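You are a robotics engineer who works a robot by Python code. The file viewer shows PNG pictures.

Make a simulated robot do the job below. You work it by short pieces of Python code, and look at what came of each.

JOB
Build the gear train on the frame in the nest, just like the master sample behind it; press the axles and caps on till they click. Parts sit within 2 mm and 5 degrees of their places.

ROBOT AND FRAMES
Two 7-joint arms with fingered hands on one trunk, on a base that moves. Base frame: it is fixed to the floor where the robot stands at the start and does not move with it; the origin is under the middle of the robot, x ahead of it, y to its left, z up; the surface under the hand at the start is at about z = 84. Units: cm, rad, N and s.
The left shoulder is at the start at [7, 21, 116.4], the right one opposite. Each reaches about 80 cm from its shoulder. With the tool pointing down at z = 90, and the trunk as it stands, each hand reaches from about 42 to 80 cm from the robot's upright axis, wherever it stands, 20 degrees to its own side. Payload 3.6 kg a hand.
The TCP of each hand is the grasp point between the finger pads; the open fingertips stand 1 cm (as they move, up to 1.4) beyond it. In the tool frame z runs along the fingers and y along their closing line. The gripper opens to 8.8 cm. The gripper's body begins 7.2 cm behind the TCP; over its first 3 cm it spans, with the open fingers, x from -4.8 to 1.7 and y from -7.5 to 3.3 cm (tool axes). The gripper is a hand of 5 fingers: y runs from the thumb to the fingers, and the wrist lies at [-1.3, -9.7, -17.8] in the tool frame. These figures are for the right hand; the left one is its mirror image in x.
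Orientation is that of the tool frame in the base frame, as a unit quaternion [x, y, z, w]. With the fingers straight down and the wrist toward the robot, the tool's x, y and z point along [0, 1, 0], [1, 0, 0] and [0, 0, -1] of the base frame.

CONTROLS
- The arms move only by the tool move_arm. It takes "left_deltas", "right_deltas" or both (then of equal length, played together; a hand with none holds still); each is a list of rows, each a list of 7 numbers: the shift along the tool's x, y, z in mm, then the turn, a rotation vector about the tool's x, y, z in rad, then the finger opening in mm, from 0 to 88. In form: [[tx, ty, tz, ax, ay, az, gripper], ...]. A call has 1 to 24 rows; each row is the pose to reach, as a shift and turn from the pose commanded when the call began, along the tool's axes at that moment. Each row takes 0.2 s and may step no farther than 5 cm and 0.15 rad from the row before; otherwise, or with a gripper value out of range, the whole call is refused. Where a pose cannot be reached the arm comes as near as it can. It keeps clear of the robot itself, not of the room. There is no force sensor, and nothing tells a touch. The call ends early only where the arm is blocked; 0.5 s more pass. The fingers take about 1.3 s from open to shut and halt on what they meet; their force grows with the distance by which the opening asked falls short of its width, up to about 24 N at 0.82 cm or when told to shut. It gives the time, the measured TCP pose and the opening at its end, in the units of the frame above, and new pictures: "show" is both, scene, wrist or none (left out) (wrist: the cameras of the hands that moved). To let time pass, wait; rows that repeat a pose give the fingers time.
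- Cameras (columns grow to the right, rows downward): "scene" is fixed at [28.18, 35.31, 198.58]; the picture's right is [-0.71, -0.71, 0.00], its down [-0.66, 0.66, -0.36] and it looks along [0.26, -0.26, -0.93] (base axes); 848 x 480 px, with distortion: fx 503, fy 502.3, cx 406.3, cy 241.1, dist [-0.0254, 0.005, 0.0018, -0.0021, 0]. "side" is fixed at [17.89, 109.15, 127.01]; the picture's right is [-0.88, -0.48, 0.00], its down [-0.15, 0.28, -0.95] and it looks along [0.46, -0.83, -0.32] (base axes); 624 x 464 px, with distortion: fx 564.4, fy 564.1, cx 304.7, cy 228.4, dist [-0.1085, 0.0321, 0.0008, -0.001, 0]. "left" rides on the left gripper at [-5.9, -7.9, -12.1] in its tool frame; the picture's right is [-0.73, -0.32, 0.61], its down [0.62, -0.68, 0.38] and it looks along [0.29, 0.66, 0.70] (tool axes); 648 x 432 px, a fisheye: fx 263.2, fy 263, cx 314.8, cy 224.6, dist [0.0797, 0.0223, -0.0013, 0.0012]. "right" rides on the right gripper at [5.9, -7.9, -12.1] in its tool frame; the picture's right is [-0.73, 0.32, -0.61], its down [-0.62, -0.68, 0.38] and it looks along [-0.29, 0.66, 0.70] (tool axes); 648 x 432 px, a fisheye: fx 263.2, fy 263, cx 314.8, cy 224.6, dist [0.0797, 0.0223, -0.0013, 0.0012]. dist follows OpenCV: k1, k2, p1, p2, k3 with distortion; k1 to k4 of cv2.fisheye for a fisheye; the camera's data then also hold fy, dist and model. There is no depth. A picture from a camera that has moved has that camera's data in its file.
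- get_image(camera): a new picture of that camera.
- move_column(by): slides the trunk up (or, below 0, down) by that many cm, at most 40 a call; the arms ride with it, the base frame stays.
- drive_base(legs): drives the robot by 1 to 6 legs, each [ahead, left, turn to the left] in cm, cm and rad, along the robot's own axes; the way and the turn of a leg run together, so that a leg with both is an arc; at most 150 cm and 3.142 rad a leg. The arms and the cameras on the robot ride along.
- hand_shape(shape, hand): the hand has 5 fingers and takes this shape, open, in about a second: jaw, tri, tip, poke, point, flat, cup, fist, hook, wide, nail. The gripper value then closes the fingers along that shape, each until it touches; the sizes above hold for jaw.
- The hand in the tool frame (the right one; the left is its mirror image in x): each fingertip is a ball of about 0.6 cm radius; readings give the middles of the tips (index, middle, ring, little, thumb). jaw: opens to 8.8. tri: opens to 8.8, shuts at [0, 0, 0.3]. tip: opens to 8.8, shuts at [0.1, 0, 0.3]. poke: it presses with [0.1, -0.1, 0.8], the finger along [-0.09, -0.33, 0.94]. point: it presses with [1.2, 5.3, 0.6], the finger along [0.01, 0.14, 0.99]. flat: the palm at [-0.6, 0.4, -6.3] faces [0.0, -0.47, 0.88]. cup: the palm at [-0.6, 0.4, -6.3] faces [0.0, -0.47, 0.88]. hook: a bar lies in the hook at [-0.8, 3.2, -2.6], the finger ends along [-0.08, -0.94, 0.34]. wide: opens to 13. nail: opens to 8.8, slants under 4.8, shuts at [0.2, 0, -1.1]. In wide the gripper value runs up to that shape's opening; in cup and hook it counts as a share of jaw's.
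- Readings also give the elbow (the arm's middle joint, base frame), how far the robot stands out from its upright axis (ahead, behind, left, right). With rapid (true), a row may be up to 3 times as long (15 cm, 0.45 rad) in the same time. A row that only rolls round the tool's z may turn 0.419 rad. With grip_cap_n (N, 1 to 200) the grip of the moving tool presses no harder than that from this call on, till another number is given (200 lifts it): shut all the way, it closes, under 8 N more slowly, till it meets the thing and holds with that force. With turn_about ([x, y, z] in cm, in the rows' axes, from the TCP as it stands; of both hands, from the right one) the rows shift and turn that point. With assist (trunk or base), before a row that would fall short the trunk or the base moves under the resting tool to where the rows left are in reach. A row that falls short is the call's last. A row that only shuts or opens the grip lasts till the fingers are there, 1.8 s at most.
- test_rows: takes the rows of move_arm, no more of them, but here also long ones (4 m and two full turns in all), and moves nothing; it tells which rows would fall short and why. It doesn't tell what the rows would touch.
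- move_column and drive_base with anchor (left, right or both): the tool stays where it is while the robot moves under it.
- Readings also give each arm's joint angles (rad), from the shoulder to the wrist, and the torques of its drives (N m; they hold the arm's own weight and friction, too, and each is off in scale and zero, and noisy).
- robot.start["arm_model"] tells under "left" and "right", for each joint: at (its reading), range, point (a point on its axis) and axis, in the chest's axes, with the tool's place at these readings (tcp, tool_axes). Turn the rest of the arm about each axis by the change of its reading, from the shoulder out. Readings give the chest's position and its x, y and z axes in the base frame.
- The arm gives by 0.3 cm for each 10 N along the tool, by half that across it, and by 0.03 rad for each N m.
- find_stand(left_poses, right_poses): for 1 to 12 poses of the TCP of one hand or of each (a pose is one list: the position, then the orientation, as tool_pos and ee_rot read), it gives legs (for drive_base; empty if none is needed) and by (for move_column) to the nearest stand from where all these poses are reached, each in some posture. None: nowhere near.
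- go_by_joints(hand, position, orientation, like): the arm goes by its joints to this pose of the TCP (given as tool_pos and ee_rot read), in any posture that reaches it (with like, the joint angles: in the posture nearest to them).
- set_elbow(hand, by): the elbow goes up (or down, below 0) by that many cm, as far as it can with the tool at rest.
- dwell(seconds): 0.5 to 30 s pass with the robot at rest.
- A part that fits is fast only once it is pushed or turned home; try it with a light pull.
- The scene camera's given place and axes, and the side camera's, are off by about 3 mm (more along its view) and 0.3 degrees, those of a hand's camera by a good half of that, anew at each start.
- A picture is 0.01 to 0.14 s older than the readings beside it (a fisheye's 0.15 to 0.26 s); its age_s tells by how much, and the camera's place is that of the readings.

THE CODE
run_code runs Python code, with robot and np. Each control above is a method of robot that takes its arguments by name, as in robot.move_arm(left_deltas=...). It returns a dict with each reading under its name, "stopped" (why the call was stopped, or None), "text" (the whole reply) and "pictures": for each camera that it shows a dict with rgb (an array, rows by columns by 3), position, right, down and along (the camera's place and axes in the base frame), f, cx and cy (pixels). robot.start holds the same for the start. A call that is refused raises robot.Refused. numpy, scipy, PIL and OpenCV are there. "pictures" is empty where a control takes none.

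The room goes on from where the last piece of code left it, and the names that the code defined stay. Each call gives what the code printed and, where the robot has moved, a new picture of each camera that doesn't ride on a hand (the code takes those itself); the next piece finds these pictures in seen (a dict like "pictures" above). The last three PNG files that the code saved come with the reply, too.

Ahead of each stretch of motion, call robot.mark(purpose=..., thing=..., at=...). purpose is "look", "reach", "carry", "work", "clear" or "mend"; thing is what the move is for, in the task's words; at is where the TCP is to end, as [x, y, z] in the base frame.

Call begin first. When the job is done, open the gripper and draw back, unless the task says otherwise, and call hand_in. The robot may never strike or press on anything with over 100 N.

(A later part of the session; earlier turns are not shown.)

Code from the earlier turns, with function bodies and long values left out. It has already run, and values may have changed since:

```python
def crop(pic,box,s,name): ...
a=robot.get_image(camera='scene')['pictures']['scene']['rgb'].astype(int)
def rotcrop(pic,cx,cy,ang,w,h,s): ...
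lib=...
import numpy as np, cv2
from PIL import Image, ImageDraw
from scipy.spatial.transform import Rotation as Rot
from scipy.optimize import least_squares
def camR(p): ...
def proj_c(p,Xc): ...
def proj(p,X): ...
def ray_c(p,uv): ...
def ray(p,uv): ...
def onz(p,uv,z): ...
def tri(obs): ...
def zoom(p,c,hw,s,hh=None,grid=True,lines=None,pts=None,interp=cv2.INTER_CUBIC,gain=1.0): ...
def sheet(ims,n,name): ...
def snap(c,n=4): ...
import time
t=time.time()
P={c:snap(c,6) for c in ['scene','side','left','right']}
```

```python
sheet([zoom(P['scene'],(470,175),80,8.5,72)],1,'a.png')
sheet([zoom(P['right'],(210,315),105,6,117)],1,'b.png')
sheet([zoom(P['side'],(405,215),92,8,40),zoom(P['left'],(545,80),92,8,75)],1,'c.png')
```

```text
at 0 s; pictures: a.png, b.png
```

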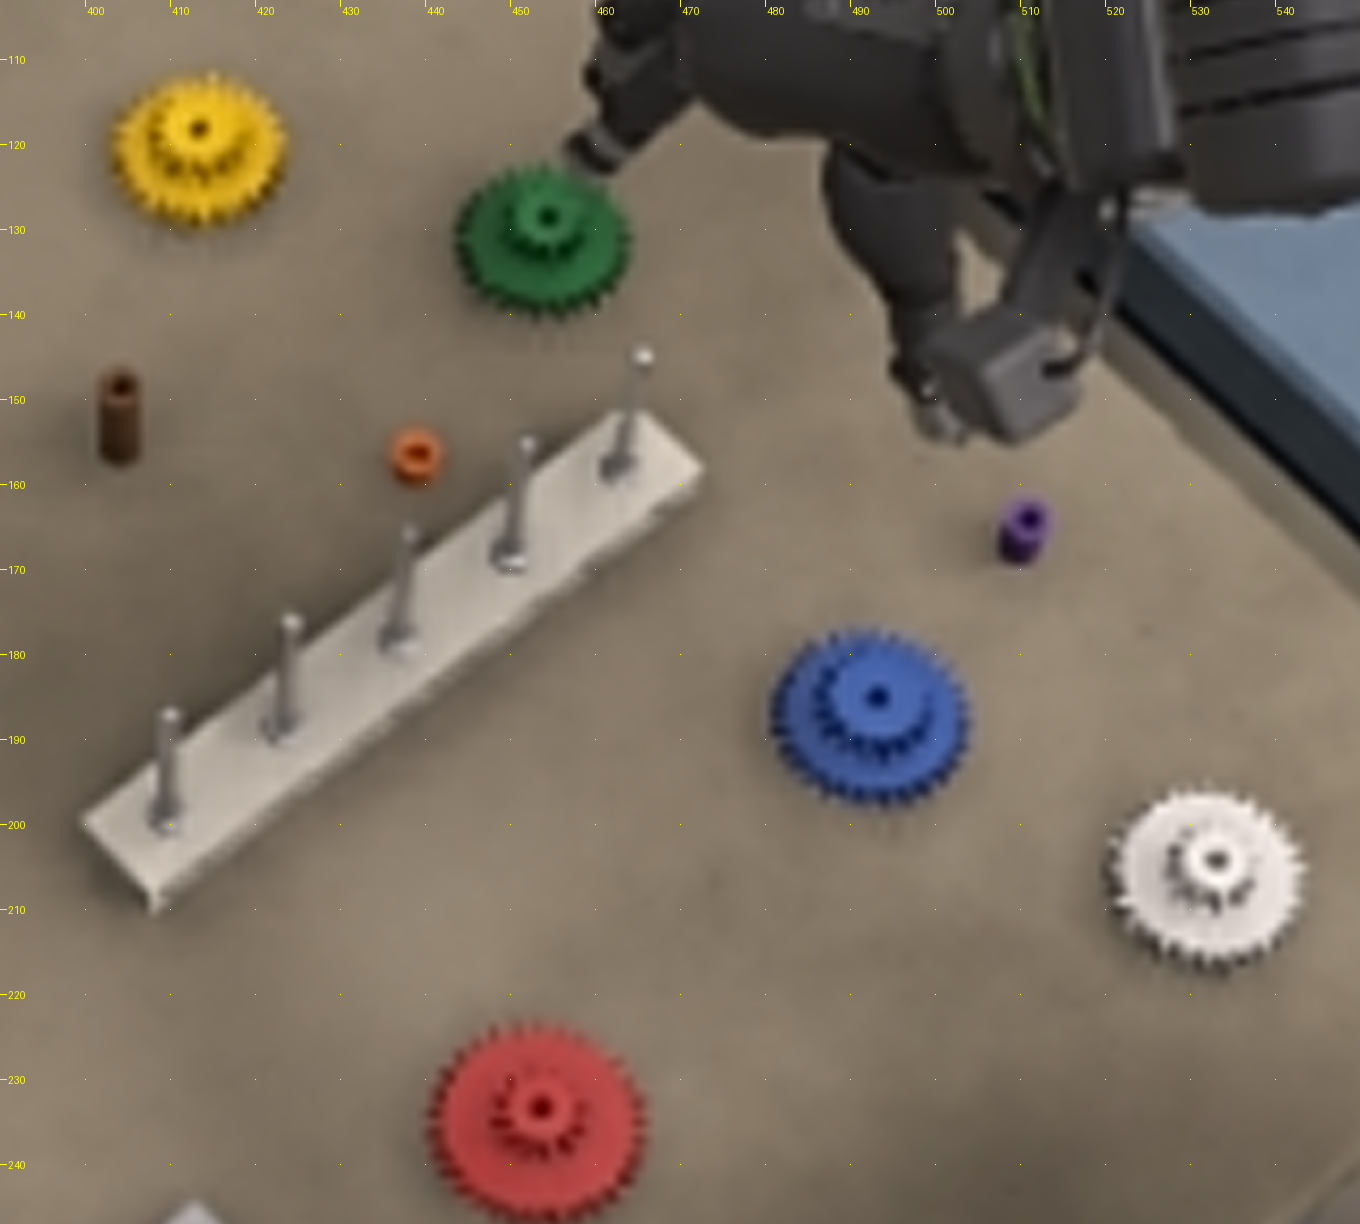

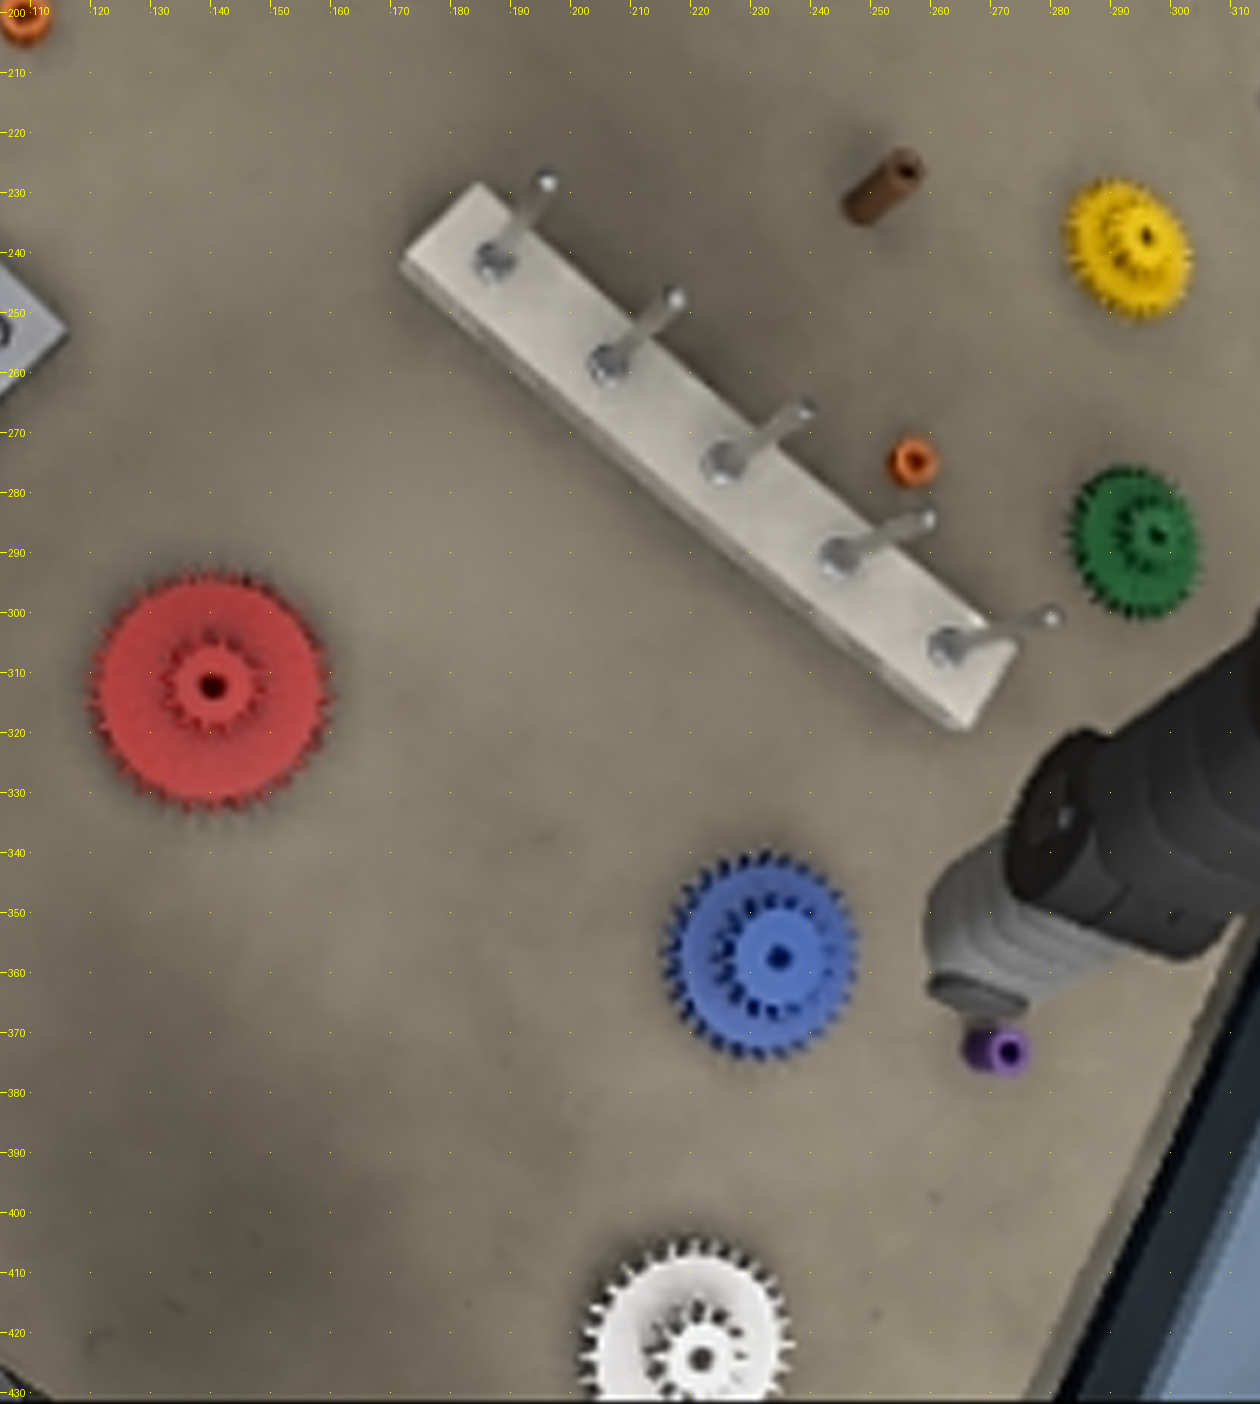

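```python
sheet([zoom(P['scene'],(230,365),88,8,75)],1,'a.png')
sheet([zoom(P['side'],(215,332),140,5,55),zoom(P['side'],(152,325),78,9,42)],1,'b.png')
sheet([zoom(P['right'],(62,175),62,8,135)],1,'c.png')
```

```text
at 0 s; pictures: a.png, b.png
```

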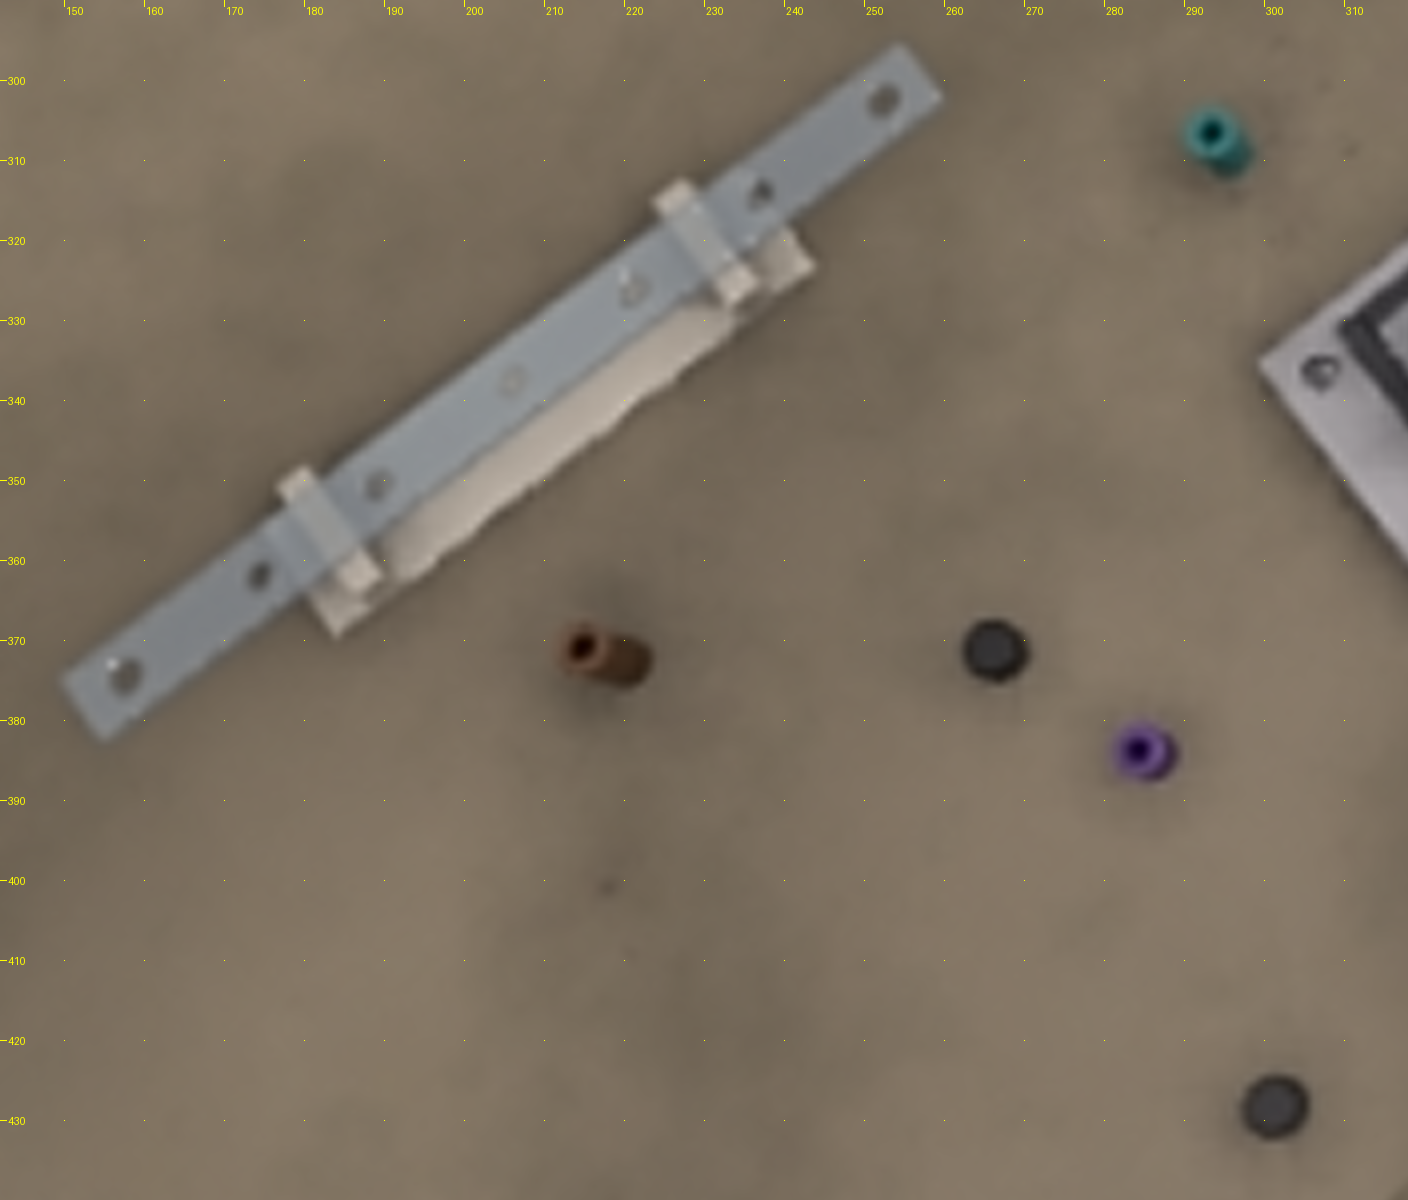

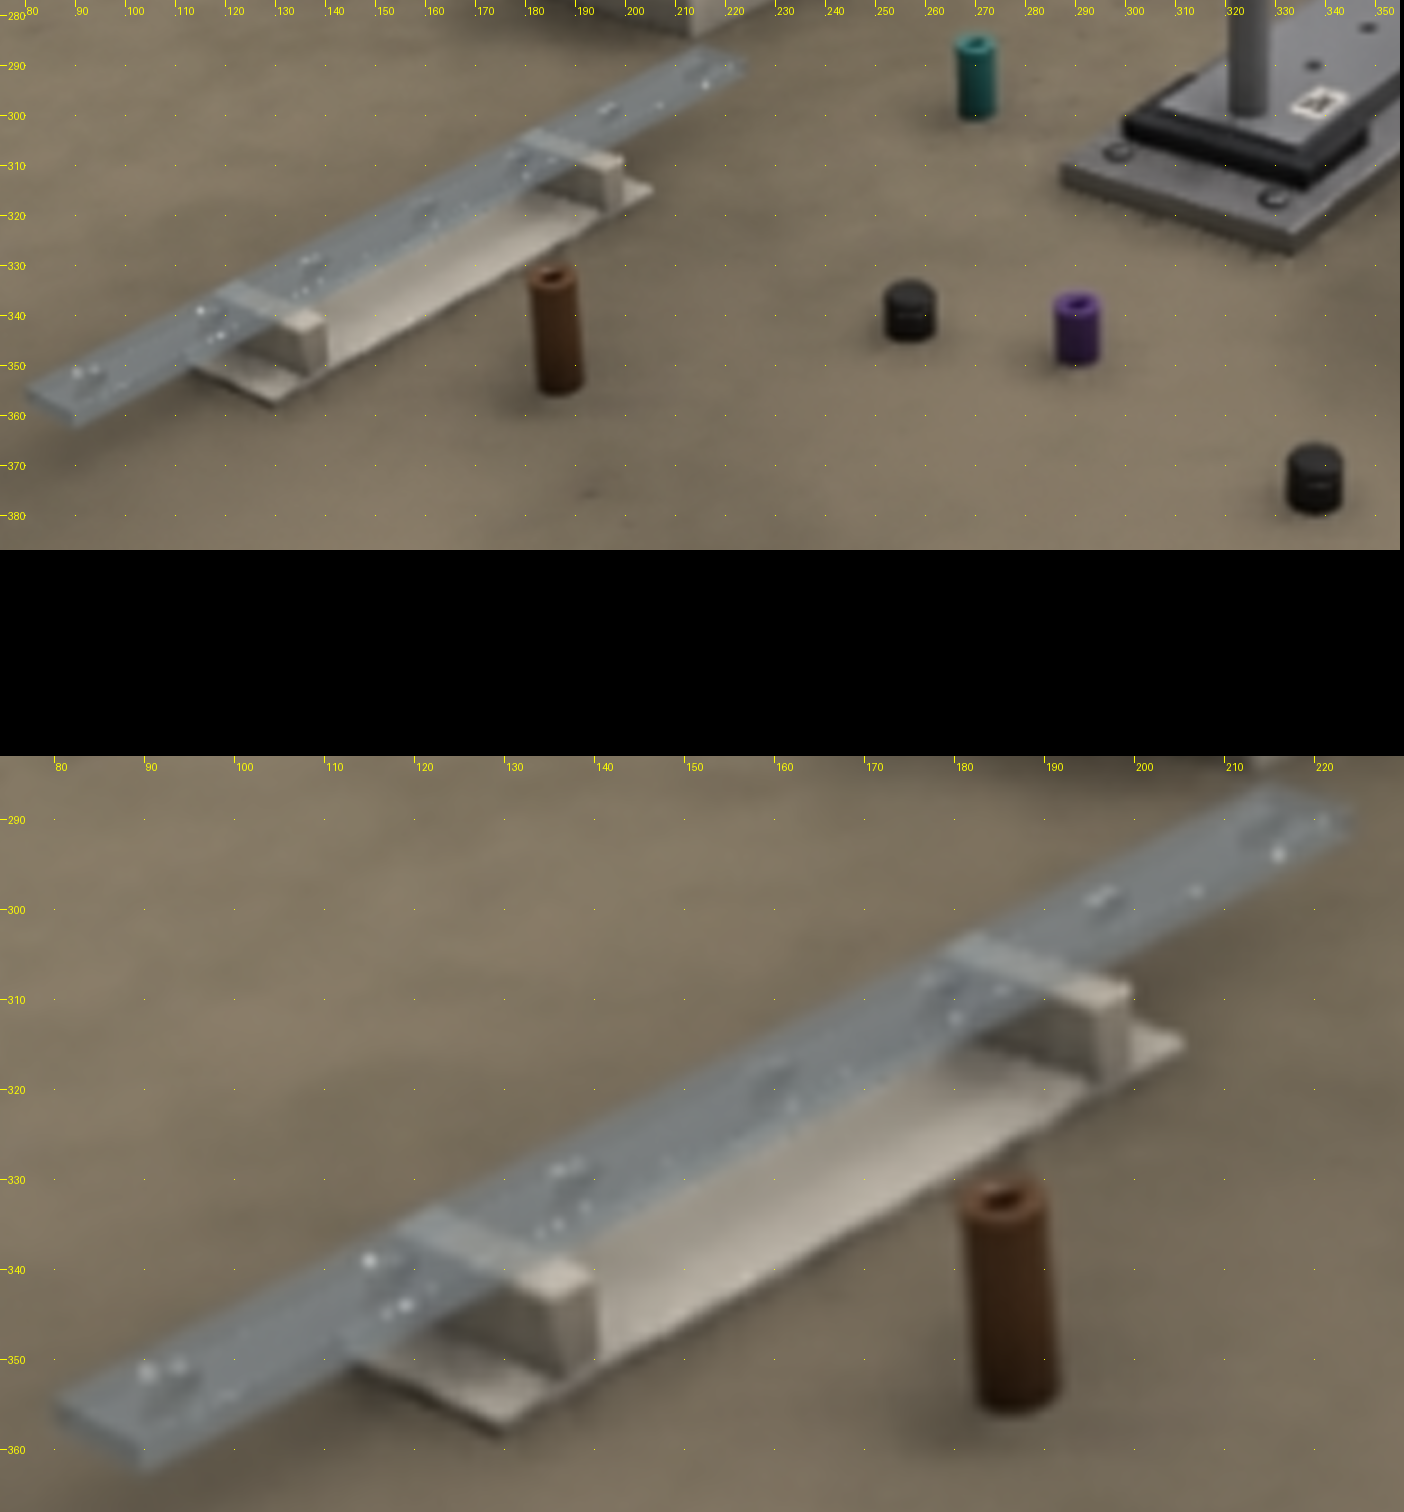

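```python
sheet([zoom(P['side'],(405,215),92,8,40)],1,'a.png')
sheet([zoom(P['left'],(545,80),85,7,75)],1,'b.png')
sheet([zoom(P['right'],(62,175),62,5,135)],1,'c.png')
```

```text
at 0 s; pictures: a.png, b.png, c.png
```

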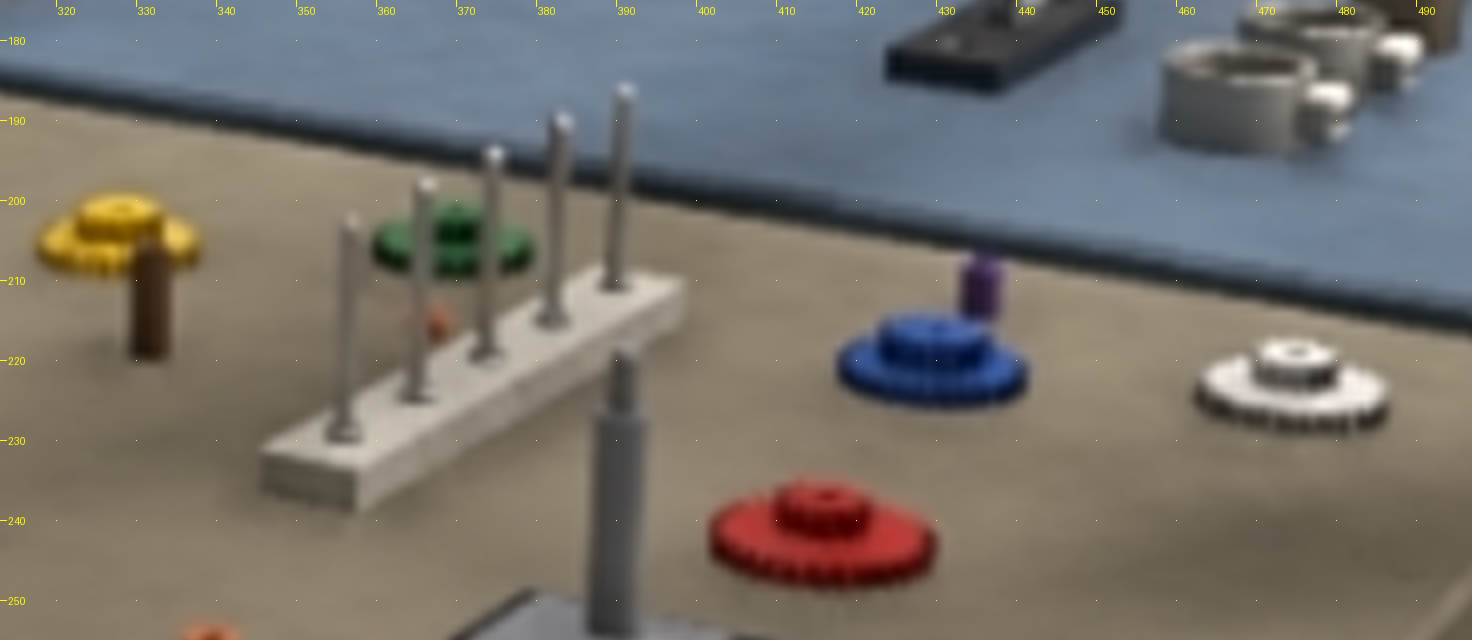

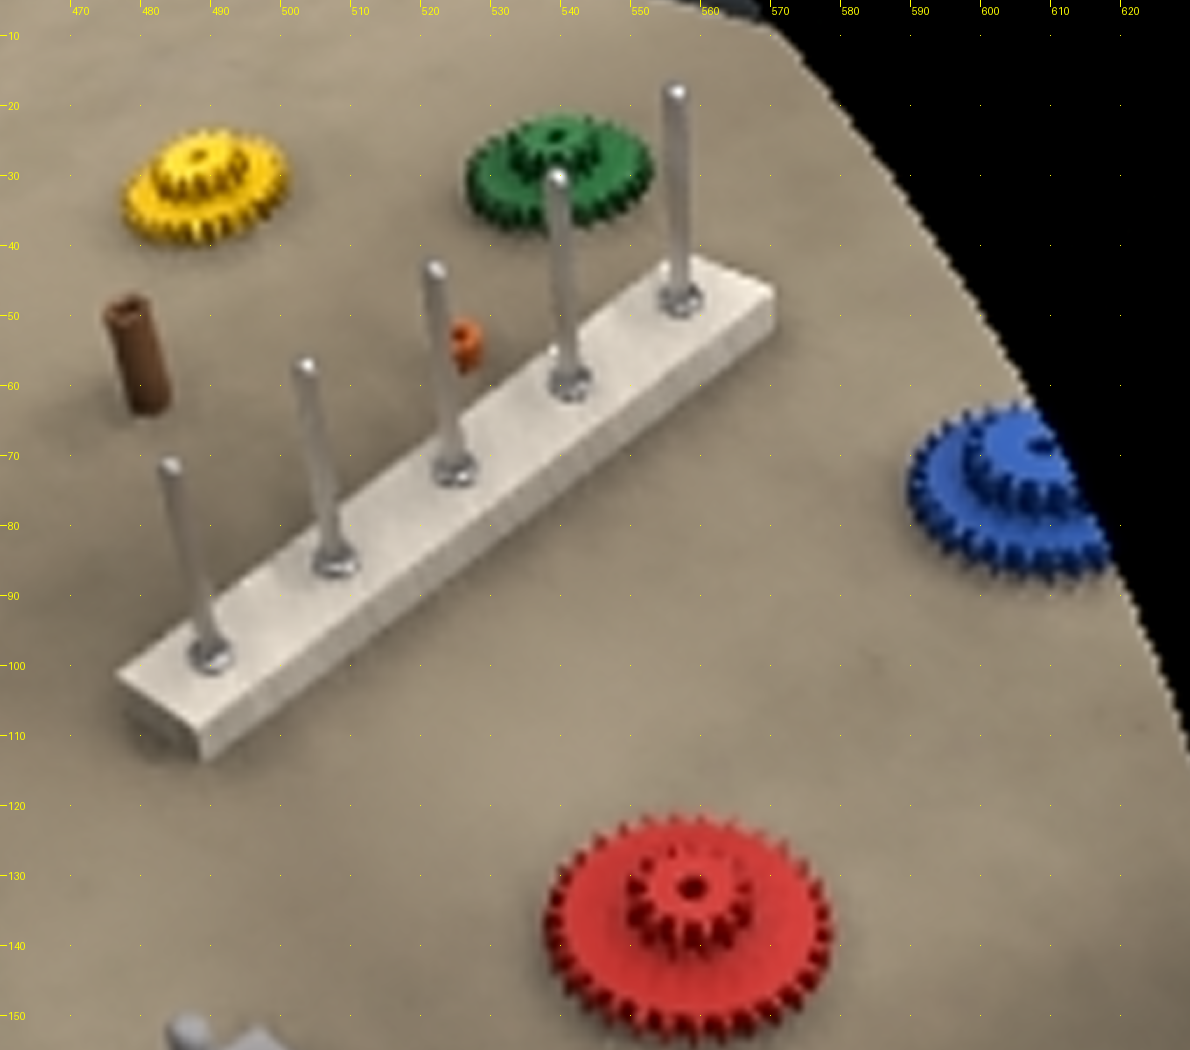

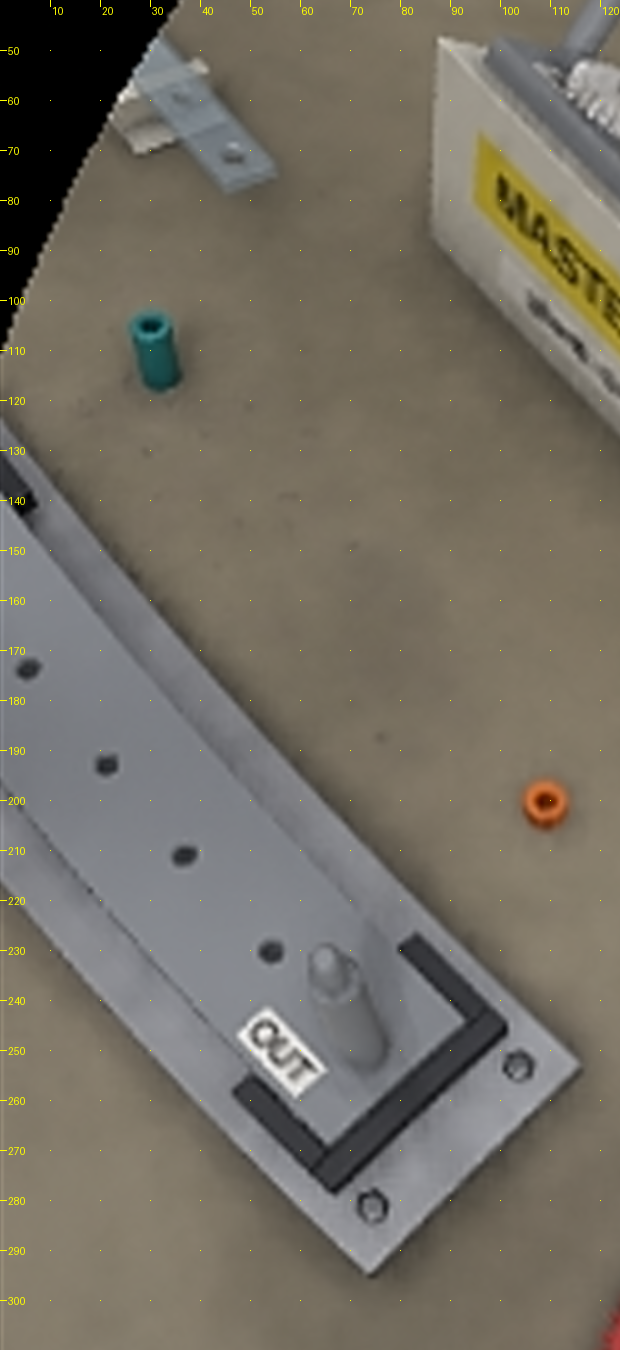

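```python
lib2=r'''
def blob(p,uv,r=3.0,sign=-1,ch=None):
    im=p['rgb'].astype(float); g=im.mean(2) if ch is None else im[...,ch]
    uv=np.array(uv,float)
    for it in range(2):
        x0,y0=np.round(uv).astype(int); R=int(np.ceil(r))+1
        yy,xx=np.mgrid[y0-R:y0+R+1,x0-R:x0+R+1]
        ok=(xx>=0)&(yy>=0)&(xx<g.shape[1])&(yy<g.shape[0])
        xx=xx[ok];yy=yy[ok]
        w=np.clip(r+0.5-np.hypot(xx-uv[0],yy-uv[1]),0,1); v=g[yy,xx]
        def f(q):
            dx=xx-q[0];dy=yy-q[1]
            a=q[2]*dx+q[3]*dy;b=q[4]*dy
            return w*(q[5]+sign*q[6]*np.exp(-(a*a+b*b)**1.3)-v)
        q=least_squares(f,[uv[0],uv[1],1.6/r,0,1.6/r,np.median(v),np.ptp(v)]).x
        uv=q[:2]
    return uv
def adj(p,d):
    q=dict(p); R=Rot.from_rotvec(d[3:6]).as_matrix()@camR(p)
    q['position']=p['position']+camR(p).T@d[:3]; q['right'],q['down'],q['along']=R
    return q
'''
open('lib2.py','w').write(lib2); exec(lib2)
O0={'scene':dict(h1=(341.1,324.1,1.8),h3=(369.6,301.0,3),h4=(383.1,290,3),h5=(397.1,278.8,3),orA=(374.7,247.2,2),teB=(402.1,325.6,2.2),teA=(293.5,306.4,2.2),brL=(214.7,370.9,2.2),puL=(284.3,383.7,2.2),yel=(413.4,118.1,2),gre=(454.5,128.5,2),brR=(404.3,148.5,1.6),orB=(439.2,156.2,1.8),puR=(511.1,164.1,1.8),blu=(493.3,185,2.5),whi=(533.2,204.2,2.2),red=(453.7,233.3,2.5)),
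'left':dict(h1=(384,255.5,4),h2=(403.5,242.8,4),h3=(426.6,227.2,4),h4=(448,212.6,4),h5=(470.4,196.7,4),orA=(442.6,159.1,2.5),teB=(469.8,268.1,3.5),teA=(335.7,228.6,2),yel=(488.4,27.2,2),gre=(539.4,24.4,2),red=(558.8,131.8,3.5),blu=(608.6,68.6,2.2)),
'right':dict(h2=(5.6,173.8,4),h3=(21.3,193,4),h4=(36.8,211,4),h5=(54.2,230.2,4),orA=(109.1,200.1,3),teA=(30.2,105,2.3),red=(140.4,312.3,4),blu=(234.8,357.7,4),whi=(221.9,424.5,3.5),puR=(273.3,373.3,2.8),gre=(298,287.2,2.5),yel=(296.1,237.3,2.5),brR=(256.1,226.5,2),orB=(257.7,274.8,2.5)),
'side':dict(h1=(337.6,290,3),h2=(348.6,282.5,3),h3=(360.5,274.1,3),h4=(370.3,267.1,3),h5=(380.6,260.1,3),orA=(339.3,254.8,0),teB=(411.4,279.1,0),teA=(270.1,285.5,0),brL=(185.4,332.2,0),puL=(290.5,337.6,0),red=(416.5,237,0),blu=(430.2,216.2,0),whi=(475,219,0),yel=(328.1,201.1,0))}
OB=[]
for c in O0:
    for k,(u,v,r) in O0[c].items():
        uv=blob(P[c],(u,v),r) if r else np.array([u,v])
        if np.hypot(*(uv-(u,v)))>0.5: print('moved',c,k,uv-(u,v)); uv=np.array([u,v])
        OB.append((c,k,uv,0.15 if r else 0.3))
names=sorted({o[1] for o in OB}); cams=['scene','side','left','right']
X0={k:tri([(P[c],uv) for c,kk,uv,s in OB if kk==k])[0] for k in names}
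sg={'scene':[.2,.2,.4]+[.004]*3,'side':[.2,.2,.4]+[.004]*3,'left':[.12,.12,.2]+[.0025]*3,'right':[.12,.12,.2]+[.0025]*3}
def res(q):
    C={c:adj(P[c],q[6*i:6*i+6]) for i,c in enumerate(cams)}
    X=dict(zip(names,q[24:].reshape(-1,3)))
    r=[(proj(C[c],X[k])-uv)/s for c,k,uv,s in OB]
    r+=[q[6*i:6*i+6]/sg[c] for i,c in enumerate(cams)]
    return np.concatenate(r)
s=least_squares(res,np.r_[np.zeros(24),np.array([X0[k] for k in names]).ravel()],loss='soft_l1',x_scale='jac')
np.set_printoptions(precision=3,suppress=True,linewidth=170)
D={c:s.x[6*i:6*i+6] for i,c in enumerate(cams)}; print(D)
X=dict(zip(names,s.x[24:].reshape(-1,3)))
r=res(s.x)
for k in names: print(k,X[k],[(c,np.round(r[2*i:2*i+2]*sg_,2)) for i,(c,kk,uv,sg_) in enumerate(OB) if kk==k])
C={c:adj(P[c],D[c]) for c in cams}
```

```text
moved left blu [0.7133963  0.06880733]
{'scene': array([ 0.09 , -0.178,  0.326,  0.002,  0.   , -0.005]), 'side': array([ 0.14 ,  0.16 , -0.087,  0.001, -0.001,  0.001]), 'left': array([-0.097,  0.015,  0.203, -0.001,  0.   , -0.   ]), 'right': array([ 0.035,  0.009, -0.107,  0.   , -0.   ,  0.001])}
blu [ 54.262 -21.661  85.889] [('scene', array([ 0.01, -0.01])), ('left', array([0.13, 0.04])), ('right', array([ 0.01, -0.1 ])), ('side', array([-0.2, -0.1]))]
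brL [66.706 55.17  87.53 ] [('scene', array([-0.01, -0.01])), ('side', array([0.04, 0.01]))]
brR [ 76.792 -12.65   87.636] [('scene', array([-0.  , -0.01])), ('right', array([-0.01,  0.  ]))]
gre [ 72.553 -27.084  85.781] [('scene', array([-0.1 ,  0.08])), ('left', array([ 0.02, -0.01])), ('right', array([0.07, 0.03]))]
h1 [55.255 29.013 86.173] [('scene', array([-0.04, -0.09])), ('left', array([0.02, 0.07])), ('side', array([ 0.01, -0.01]))]
h2 [54.917 25.228 86.181] [('left', array([-0.02, -0.02])), ('right', array([-0.01,  0.02])), ('side', array([-0.,  0.]))]
h3 [54.543 20.829 86.215] [('scene', array([0.06, 0.01])), ('left', array([-0.02,  0.05])), ('right', array([0.02, 0.02])), ('side', array([-0.07, -0.05]))]
h4 [54.216 16.846 86.209] [('scene', array([0.03, 0.  ])), ('left', array([-0.04, -0.08])), ('right', array([-0.  , -0.06])), ('side', array([0.12, 0.1 ]))]
h5 [53.836 12.653 86.267] [('scene', array([ 0.13, -0.05])), ('left', array([-0.01,  0.05])), ('right', array([-0.01, -0.02])), ('side', array([-0.06, -0.01]))]
orA [63.599 10.683 84.887] [('scene', array([-0.23,  0.07])), ('left', array([ 0.07, -0.03])), ('right', array([ 0.02, -0.01])), ('side', array([ 0.2 , -0.02]))]
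orB [ 69.848 -18.458  85.131] [('scene', array([-0.01, -0.04])), ('right', array([-0.03,  0.01]))]
puL [54.448 46.508 85.801] [('scene', array([0., 0.])), ('side', array([-0.01, -0.  ]))]
puR [ 55.04  -29.548  85.679] [('scene', array([-0.01,  0.  ])), ('right', array([0.01, 0.01]))]
red [52.366 -5.085 85.848] [('scene', array([0.21, 0.11])), ('left', array([-0.04, -0.01])), ('right', array([ 0.02, -0.02])), ('side', array([-0.19, -0.04]))]
teA [65.796 33.967 86.675] [('scene', array([-0.1 , -0.06])), ('left', array([ 0.05, -0.04])), ('right', array([-0.09,  0.03])), ('side', array([-0.01,  0.03]))]
teB [45.185 19.698 86.746] [('scene', array([0.04, 0.03])), ('left', array([-0.04, -0.04])), ('side', array([0.12, 0.07]))]
whi [ 43.76  -24.638  85.929] [('scene', array([-0.04, -0.06])), ('right', array([-0.02,  0.01])), ('side', array([0.17, 0.06]))]
yel [ 82.457 -21.756  85.828] [('scene', array([0.05, 0.04])), ('left', array([-0.18,  0.01])), ('right', array([0.03, 0.09])), ('side', array([-0.05, -0.08]))]
at 0 s; pictures: none, as the robot has not moved
```

```python
lib3=r'''
from scipy.ndimage import gaussian_filter, map_coordinates
def trace(o,d,parts):
    # parts: list of (pos,R,[(r,z0,z1,rin)| ('s',r,zc)])
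    n=len(d); T=np.full(n,1e9); ID=np.zeros(n,int); N=np.zeros((n,3)); k=1; kinds=[0]
    def put(t,ok,idn,nn):
        ok=ok&(t<T)&(t>0); T[ok]=t[ok]; ID[ok]=idn
        if nn is not None: N[ok]=nn[ok]
    for pos,R,cyls in parts:
        oo=(o-pos)@R; dd=d@R
        a=dd[:,0]**2+dd[:,1]**2; b=oo[0]*dd[:,0]+oo[1]*dd[:,1]; c0=oo[0]**2+oo[1]**2
        for cy in cyls:
            if cy[0]=='s':
                _,r,zc=cy; oc=oo-[0,0,zc]; bb=dd@oc; q=bb*bb-(oc@oc-r*r); t=-bb-np.sqrt(np.maximum(q,0))
                put(t,q>0,k,(oc+dd*t[:,None])/r); k+=1; kinds.append(2); continue
            r,z0,z1,ri=cy
            zt=z1 if oo[2]>z1 else z0
            t=(zt-oo[2])/dd[:,2]; rr=a*t*t+2*b*t+c0
            put(t,(rr<r*r)&(rr>=ri*ri),k,None); k+=1; kinds.append(1)
            for rad,sg in ((r,-1),(ri,1)):
                if rad<=0: continue
                q=b*b-a*(c0-rad*rad); t=(-b+sg*np.sqrt(np.maximum(q,0)))/a; Pp=oo+dd*t[:,None]
                nn=Pp/rad; nn[:,2]=(Pp[:,2]-z0)/(z1-z0)-0.5
                put(t,(q>0)&(Pp[:,2]>z0)&(Pp[:,2]<z1),k,nn); k+=1; kinds.append(2 if sg<0 else 1)
    return ID,N,kinds
class View:
    def __init__(s,p,parts,pad=3,ss=4,sig=0.55,mask=None,bgq=True):
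        s.p=p; s.ss=ss; s.sig=sig
        L=np.vstack([l for l in wire(p,parts)])
        H,W=p['rgb'].shape[:2]
        x0,y0=np.maximum(np.floor(L.min(0)-pad-2).astype(int),0); x1,y1=np.minimum(np.ceil(L.max(0)+pad+2).astype(int),[W-1,H-1])
        s.box=(x0,y0,x1,y1); s.h=y1-y0+1; s.w=x1-x0+1
        u=x0-0.5+(np.arange(s.w*ss)+0.5)/ss; v=y0-0.5+(np.arange(s.h*ss)+0.5)/ss
        U,V=np.meshgrid(u,v); rs=np.random.RandomState(0)
        U=U+rs.uniform(-.5,.5,U.shape)/ss; V=V+rs.uniform(-.5,.5,U.shape)/ss
        s.d=ray(p,np.stack([U.ravel(),V.ravel()],-1)); s.U=(U.ravel()-U.mean())/s.w; s.V=(V.ravel()-V.mean())/s.h
        s.im=p['rgb'][y0:y1+1,x0:x1+1].astype(float)
        ID,N,k=trace(p['position'],s.d,parts)
        m=((ID>0).reshape(s.h,ss,s.w,ss).mean((1,3))>0).astype(np.uint8)
        m=cv2.dilate(m,cv2.getStructuringElement(cv2.MORPH_ELLIPSE,(2*pad+1,2*pad+1)))>0
        if mask is not None: m&=mask[y0:y1+1,x0:x1+1]
        s.m=m
    def res(s,parts,full=False):
        ID,N,kinds=trace(s.p['position'],s.d,parts); F=[]
        for i,kd in enumerate(kinds):
            e=(ID==i).astype(np.float32); F.append(e)
            if kd==0: F+=[e*s.U,e*s.V]
            if kd==2: F+=[e*N[:,0],e*N[:,1],e*N[:,2]]
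        F=np.array(F,np.float32).reshape(-1,s.h,s.ss,s.w,s.ss).mean((2,4))
        F=gaussian_filter(F,(0,s.sig,s.sig),mode='nearest')
        A=F[:,s.m].T.astype(float); y=s.im[s.m]; mu=y.mean(0)
        co=np.linalg.solve(A.T@A+0.02*np.eye(A.shape[1]),A.T@(y-mu))
        if full: return np.einsum('khw,kc->hwc',F,co)+mu
        return (A@co+mu-y).ravel()
def wire(p,parts):
    L=[]; a=np.linspace(0,2*np.pi,41); c=np.stack([np.cos(a),np.sin(a),0*a],-1)
    for pos,R,cyls in parts:
        oo=(p['position']-pos)@R; az=np.arctan2(oo[1],oo[0]); e=np.array([-np.sin(az),np.cos(az),0])
        for cy in cyls:
            if cy[0]=='s':
                _,r,zc=cy; v=oo-[0,0,zc]; v/=np.linalg.norm(v); f=np.cross(v,e)
                L.append(proj(p,(r*(c[:,:1]*e+c[:,1:2]*f)+[0,0,zc])@R.T+pos)); continue
            r,z0,z1,ri=cy
            L.append(proj(p,(c*r+[0,0,z1])@R.T+pos))
            b=az+np.linspace(-np.pi/2,np.pi/2,21); cb=np.stack([np.cos(b),np.sin(b),0*b],-1)
            L.append(proj(p,np.vstack([-e*r+[0,0,z1],cb*r+[0,0,z0],e*r+[0,0,z1]])@R.T+pos))
            if ri>0: L.append(proj(p,(c*ri+[0,0,z1])@R.T+pos))
    return L
def fitm(model,q0,pics,step=0.02,prior=None,its=8,masks=None,fs=12,**kw):
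    q=np.array(q0,float); q00=q.copy(); step=np.broadcast_to(step,q.shape)
    Vs=[View(p,model(q),mask=None if masks is None else masks[i],**kw) for i,p in enumerate(pics)]
    f=lambda q:np.concatenate([v.res(model(q)) for v in Vs])
    W=np.zeros(len(q)) if prior is None else (25/np.array(prior,float))**2
    r=f(q)
    cost=lambda r,q:(2*fs*fs*(np.sqrt(1+(r/fs)**2)-1)).sum()+(W*(q-q00)**2).sum()
    for it in range(its):
        J=np.array([(f(q+np.eye(len(q))[i]*step[i])-f(q-np.eye(len(q))[i]*step[i]))/(2*step[i]) for i in range(len(q))]).T
        w=1/np.sqrt(1+(r/fs)**2)
        H=J.T@(J*w[:,None])+np.diag(W+1e-6); dq=-np.linalg.solve(H,J.T@(w*r)+W*(q-q00))
        best=None
        for al in (2,1,.4):
            r2=f(q+al*dq); c2=cost(r2,q+al*dq)
            if c2<cost(r,q) and (best is None or c2<best[0]): best=(c2,al,r2)
        if best is None: break
        q=q+best[1]*dq; r=best[2]
        if np.abs(best[1]*dq/step).max()<0.05: break
    return q,float(r.std())
def show(p,parts,size=330,pad=6,gain=1.0):
    L=wire(p,parts); A=np.vstack(L); c=(A.min(0)+A.max(0))/2; hw=int(np.ceil(np.ptp(A,axis=0).max()/2+pad))
    return zoom(p,c,hw,size/2/hw,lines=L,grid=False,gain=gain)
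I3=np.eye(3)
'''
open('lib3.py','w').write(lib3); exec(lib3)
ims=[]; SP={}
t=time.time()
for k,h,cs in [('teB',2.4,'scene left side'),('teA',2.4,'scene left right side'),('orA',.8,'scene left right side'),('brL',3.2,'scene side'),('puL',1.6,'scene side'),('brR',3.2,'scene left right'),('puR',1.6,'scene right'),('orB',.8,'scene right')]:
    m=lambda q:[(np.array([q[0],q[1],0]),I3,[(q[4],q[2],q[3],q[5])])]
    pics=[C[c] for c in cs.split()]
    q,e=fitm(m,[X[k][0],X[k][1],84.3,84.3+h,0.7,0.3],pics)
    print(k,q,'h',round(q[3]-q[2],3),round(e,1)); SP[k]=q
    ims+=[show(p,m(q),230) for p in pics]
print(time.time()-t)
sheet(ims,6,'a.png')
```

```text
teB [45.194 19.708 84.08  86.711  0.701  0.343] h 2.631 6.1
teA [65.801 33.986 84.018 86.674  0.688  0.345] h 2.656 5.2
orA [63.591 10.691 84.011 84.9    0.748  0.304] h 0.889 6.0
brL [66.704 55.183 83.997 87.523  0.685  0.325] h 3.525 7.0
puL [54.466 46.514 84.036 85.764  0.656  0.259] h 1.728 4.8
brR [ 76.837 -12.6    84.037  87.6     0.661   0.26 ] h 3.563 6.1
puR [ 54.996 -29.353  84.352  86.033   0.708   0.329] h 1.681 8.1
orB [ 69.861 -18.457  84.105  85.115   0.738   0.33 ] h 1.01 6.0
2.5178980827331543
at 0 s; pictures: a.png
```

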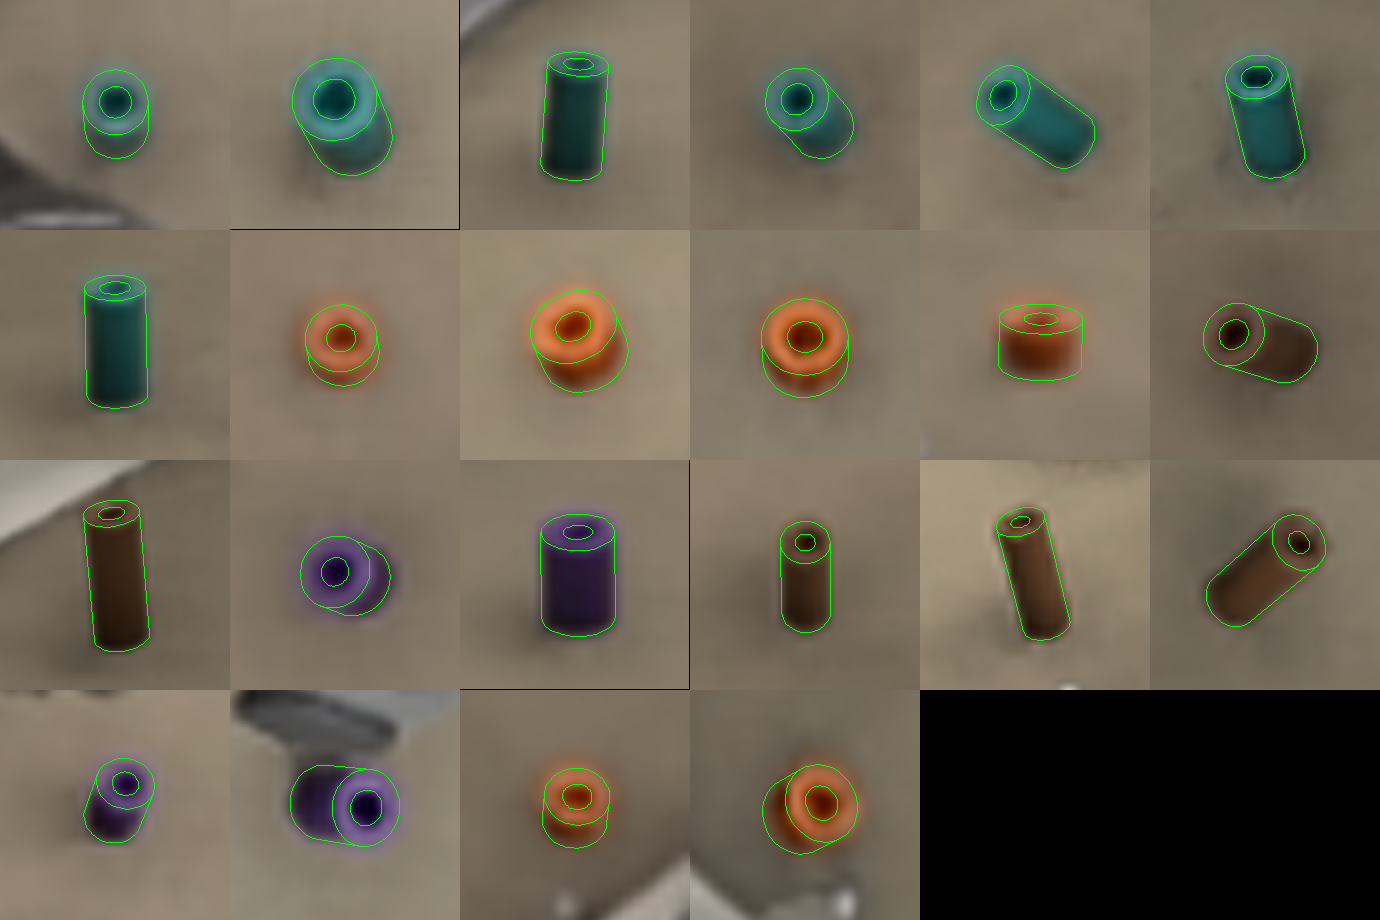

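```python
HH=dict(orA=.9,orB=.9,puL=1.8,puR=1.8,teA=2.7,teB=2.7,brL=3.6,brR=3.6)
def res2(q):
    r=res(q[:-3]); X=dict(zip(names,q[24:-3].reshape(-1,3))); zt,zg,zh=q[-3:]
    e=[(X[k][2]-zt-h)/0.03 for k,h in HH.items()]+[(X[k][2]-zg)/0.03 for k in 'blu gre red whi yel'.split()]+[(X['h%d'%i][2]-zh)/0.02 for i in range(1,6)]
    return np.r_[r,e]
s2=least_squares(res2,np.r_[s.x,84,85.8,86.2],loss='soft_l1',x_scale='jac')
D={c:s2.x[6*i:6*i+6] for i,c in enumerate(cams)}; print(D,s2.x[-3:])
X=dict(zip(names,s2.x[24:-3].reshape(-1,3))); print(X)
C={c:adj(P[c],D[c]) for c in cams}
ZT=s2.x[-3]
ims=[];G={}
for k,R_,r_,cs in [('red',3.15,1.25,'scene left right side'),('blu',2.9,1.65,'scene right side'),('whi',2.85,1.25,'scene right side'),('yel',2.7,1.45,'scene left right'),('gre',2.7,1.25,'scene left right')]:
    m=lambda q:[(np.array([q[0],q[1],0]),I3,[(q[5],q[2],q[3],0),(q[6],q[3],q[4],0.33)])]
    pics=[C[c] for c in cs.split()]
    q,e=fitm(m,[X[k][0],X[k][1],ZT,ZT+.7,ZT+1.75,R_,r_],pics)
    print(k,q,round(e,1)); G[k]=q
    ims+=[show(p,m(q),280) for p in pics]
sheet(ims,4,'a.png')
ims=[]
# posts
POST={}
for k,g in (('in',(55.6,33.2)),('out',(53.5,8.5))):
    m=lambda q:[(np.array([q[0],q[1],0]),I3,[(q[4],86.2,q[2],0),(q[5],q[2],q[3],0)])]
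    pics=[C[c] for c in (['left','side','scene'] if k=='in' else cams)]
    q,e=fitm(m,[g[0],g[1],91.8,93.3,0.65,0.38],pics,its=15); print(k,q,e); POST[k]=q
    ims+=[show(p,m(q),280) for p in pics]
CAP={}
for k,(a,b) in dict(c1=((266,371.2),(257,335.5)),c2=((301.2,428.2),(338,368.5))).items():
    x,_=tri([(C['scene'],np.array(a)),(C['side'],np.array(b))])
    m=lambda q:[(np.array([q[0],q[1],0]),I3,[(q[4],q[2],q[3],0)])]
    pics=[C['scene'],C['side']]
    q,e=fitm(m,[x[0],x[1],ZT,x[2],0.8],pics); print(k,q,e); CAP[k]=q
    ims+=[show(p,m(q),280,gain=1.6) for p in pics]
sheet(ims,4,'b.png')
ims=[];AX=[]
for a,b,c in [((410,187),(484.4,71.4),(196.4,228.4)),((424.3,176),(503.9,57),(217.7,247.8)),((438.2,166),(522.3,43.4),(239.3,266.8)),((452,155.2),(539.6,30.3),(259.7,284.5)),((465.7,145),(556.6,18),(280.3,301))]:
    x,r=tri([(C['scene'],np.array(a)),(C['left'],np.array(b)),(C['right'],np.array(c))])
    m=lambda q:[(np.array([q[0],q[1],0]),I3,[(q[6],q[2],q[3],0),(q[5],q[3],q[4]-q[5],0),('s',q[5],q[4]-q[5])])]
    pics=[C[c] for c in cams]
    q,e=fitm(m,[x[0],x[1],85.2,85.5,x[2]+.1,0.27,0.55],pics,its=12); print(x,q,e); AX.append(q)
    ims+=[show(p,m(q),250) for p in pics]
sheet(ims,5,'c.png')
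```

```text
{'scene': array([ 0.073, -0.174,  0.332,  0.002,  0.   , -0.005]), 'side': array([ 0.162,  0.132, -0.042,  0.001, -0.   , -0.001]), 'left': array([-0.109,  0.036,  0.218, -0.002,  0.001, -0.001]), 'right': array([ 0.051,  0.011, -0.078, -0.   ,  0.   ,  0.   ])} [84.014 85.819 86.21 ]
{'blu': array([ 54.304, -21.645,  85.825]), 'brL': array([66.723, 55.202, 87.612]), 'brR': array([ 76.832, -12.616,  87.613]), 'gre': array([ 72.552, -27.011,  85.813]), 'h1': array([55.284, 29.062, 86.204]), 'h2': array([54.949, 25.273, 86.202]), 'h3': array([54.579, 20.876, 86.213]), 'h4': array([54.251, 16.892, 86.208]), 'h5': array([53.878, 12.697, 86.229]), 'orA': array([63.629, 10.724, 84.904]), 'orB': array([ 69.97 , -18.486,  84.917]), 'puL': array([54.486, 46.548, 85.821]), 'puR': array([ 55.043, -29.42 ,  85.813]), 'red': array([52.402, -5.05 , 85.816]), 'teA': array([65.824, 34.008, 86.713]), 'teB': array([45.226, 19.744, 86.716]), 'whi': array([ 43.794, -24.636,  85.822]), 'yel': array([ 82.484, -21.716,  85.821])}
red [52.458 -5.075 83.556 84.774 85.831  2.981  1.244] 13.5
blu [ 54.292 -21.647  84.056  84.767  85.841   2.807   1.44 ] 15.2
whi [ 43.801 -24.705  83.048  84.746  85.779   2.617   1.202] 24.4
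yel [ 82.529 -21.75   83.702  84.809  85.813   2.558   1.346] 12.6
gre [ 72.649 -26.993  83.777  84.71   85.738   2.65    1.126] 14.2
in [55.644 33.291 92.089 93.627  0.712  0.454] 13.103984180543655
out [53.582  8.542 92.109 93.69   0.715  0.427] 15.821772828533776
c1 [59.583 47.718 84.1   85.381  0.761] 4.694101798384741
c2 [45.142 50.049 84.1   85.391  0.755] 4.588422047378944
[66.526 -4.235 91.902] [66.613 -4.208 84.926 85.789 92.03   0.353  0.524] 21.381282474056075
[66.114 -8.712 91.943] [66.165 -8.616 85.03  85.777 92.168  0.327  0.569] 21.828138320504635
[ 65.74  -13.202  91.889] [ 65.924 -13.192  84.736  85.7    92.053   0.303   0.54 ] 23.530609568586836
[ 65.324 -17.593  91.982] [ 65.381 -17.55   85.136  85.774  92.16    0.293   0.59 ] 21.89676964684891
[ 64.971 -22.119  91.953] [ 65.066 -22.081  85.066  85.704  92.093   0.265   0.586] 21.12840679010031
at 0 s; pictures: a.png, b.png, c.png
```

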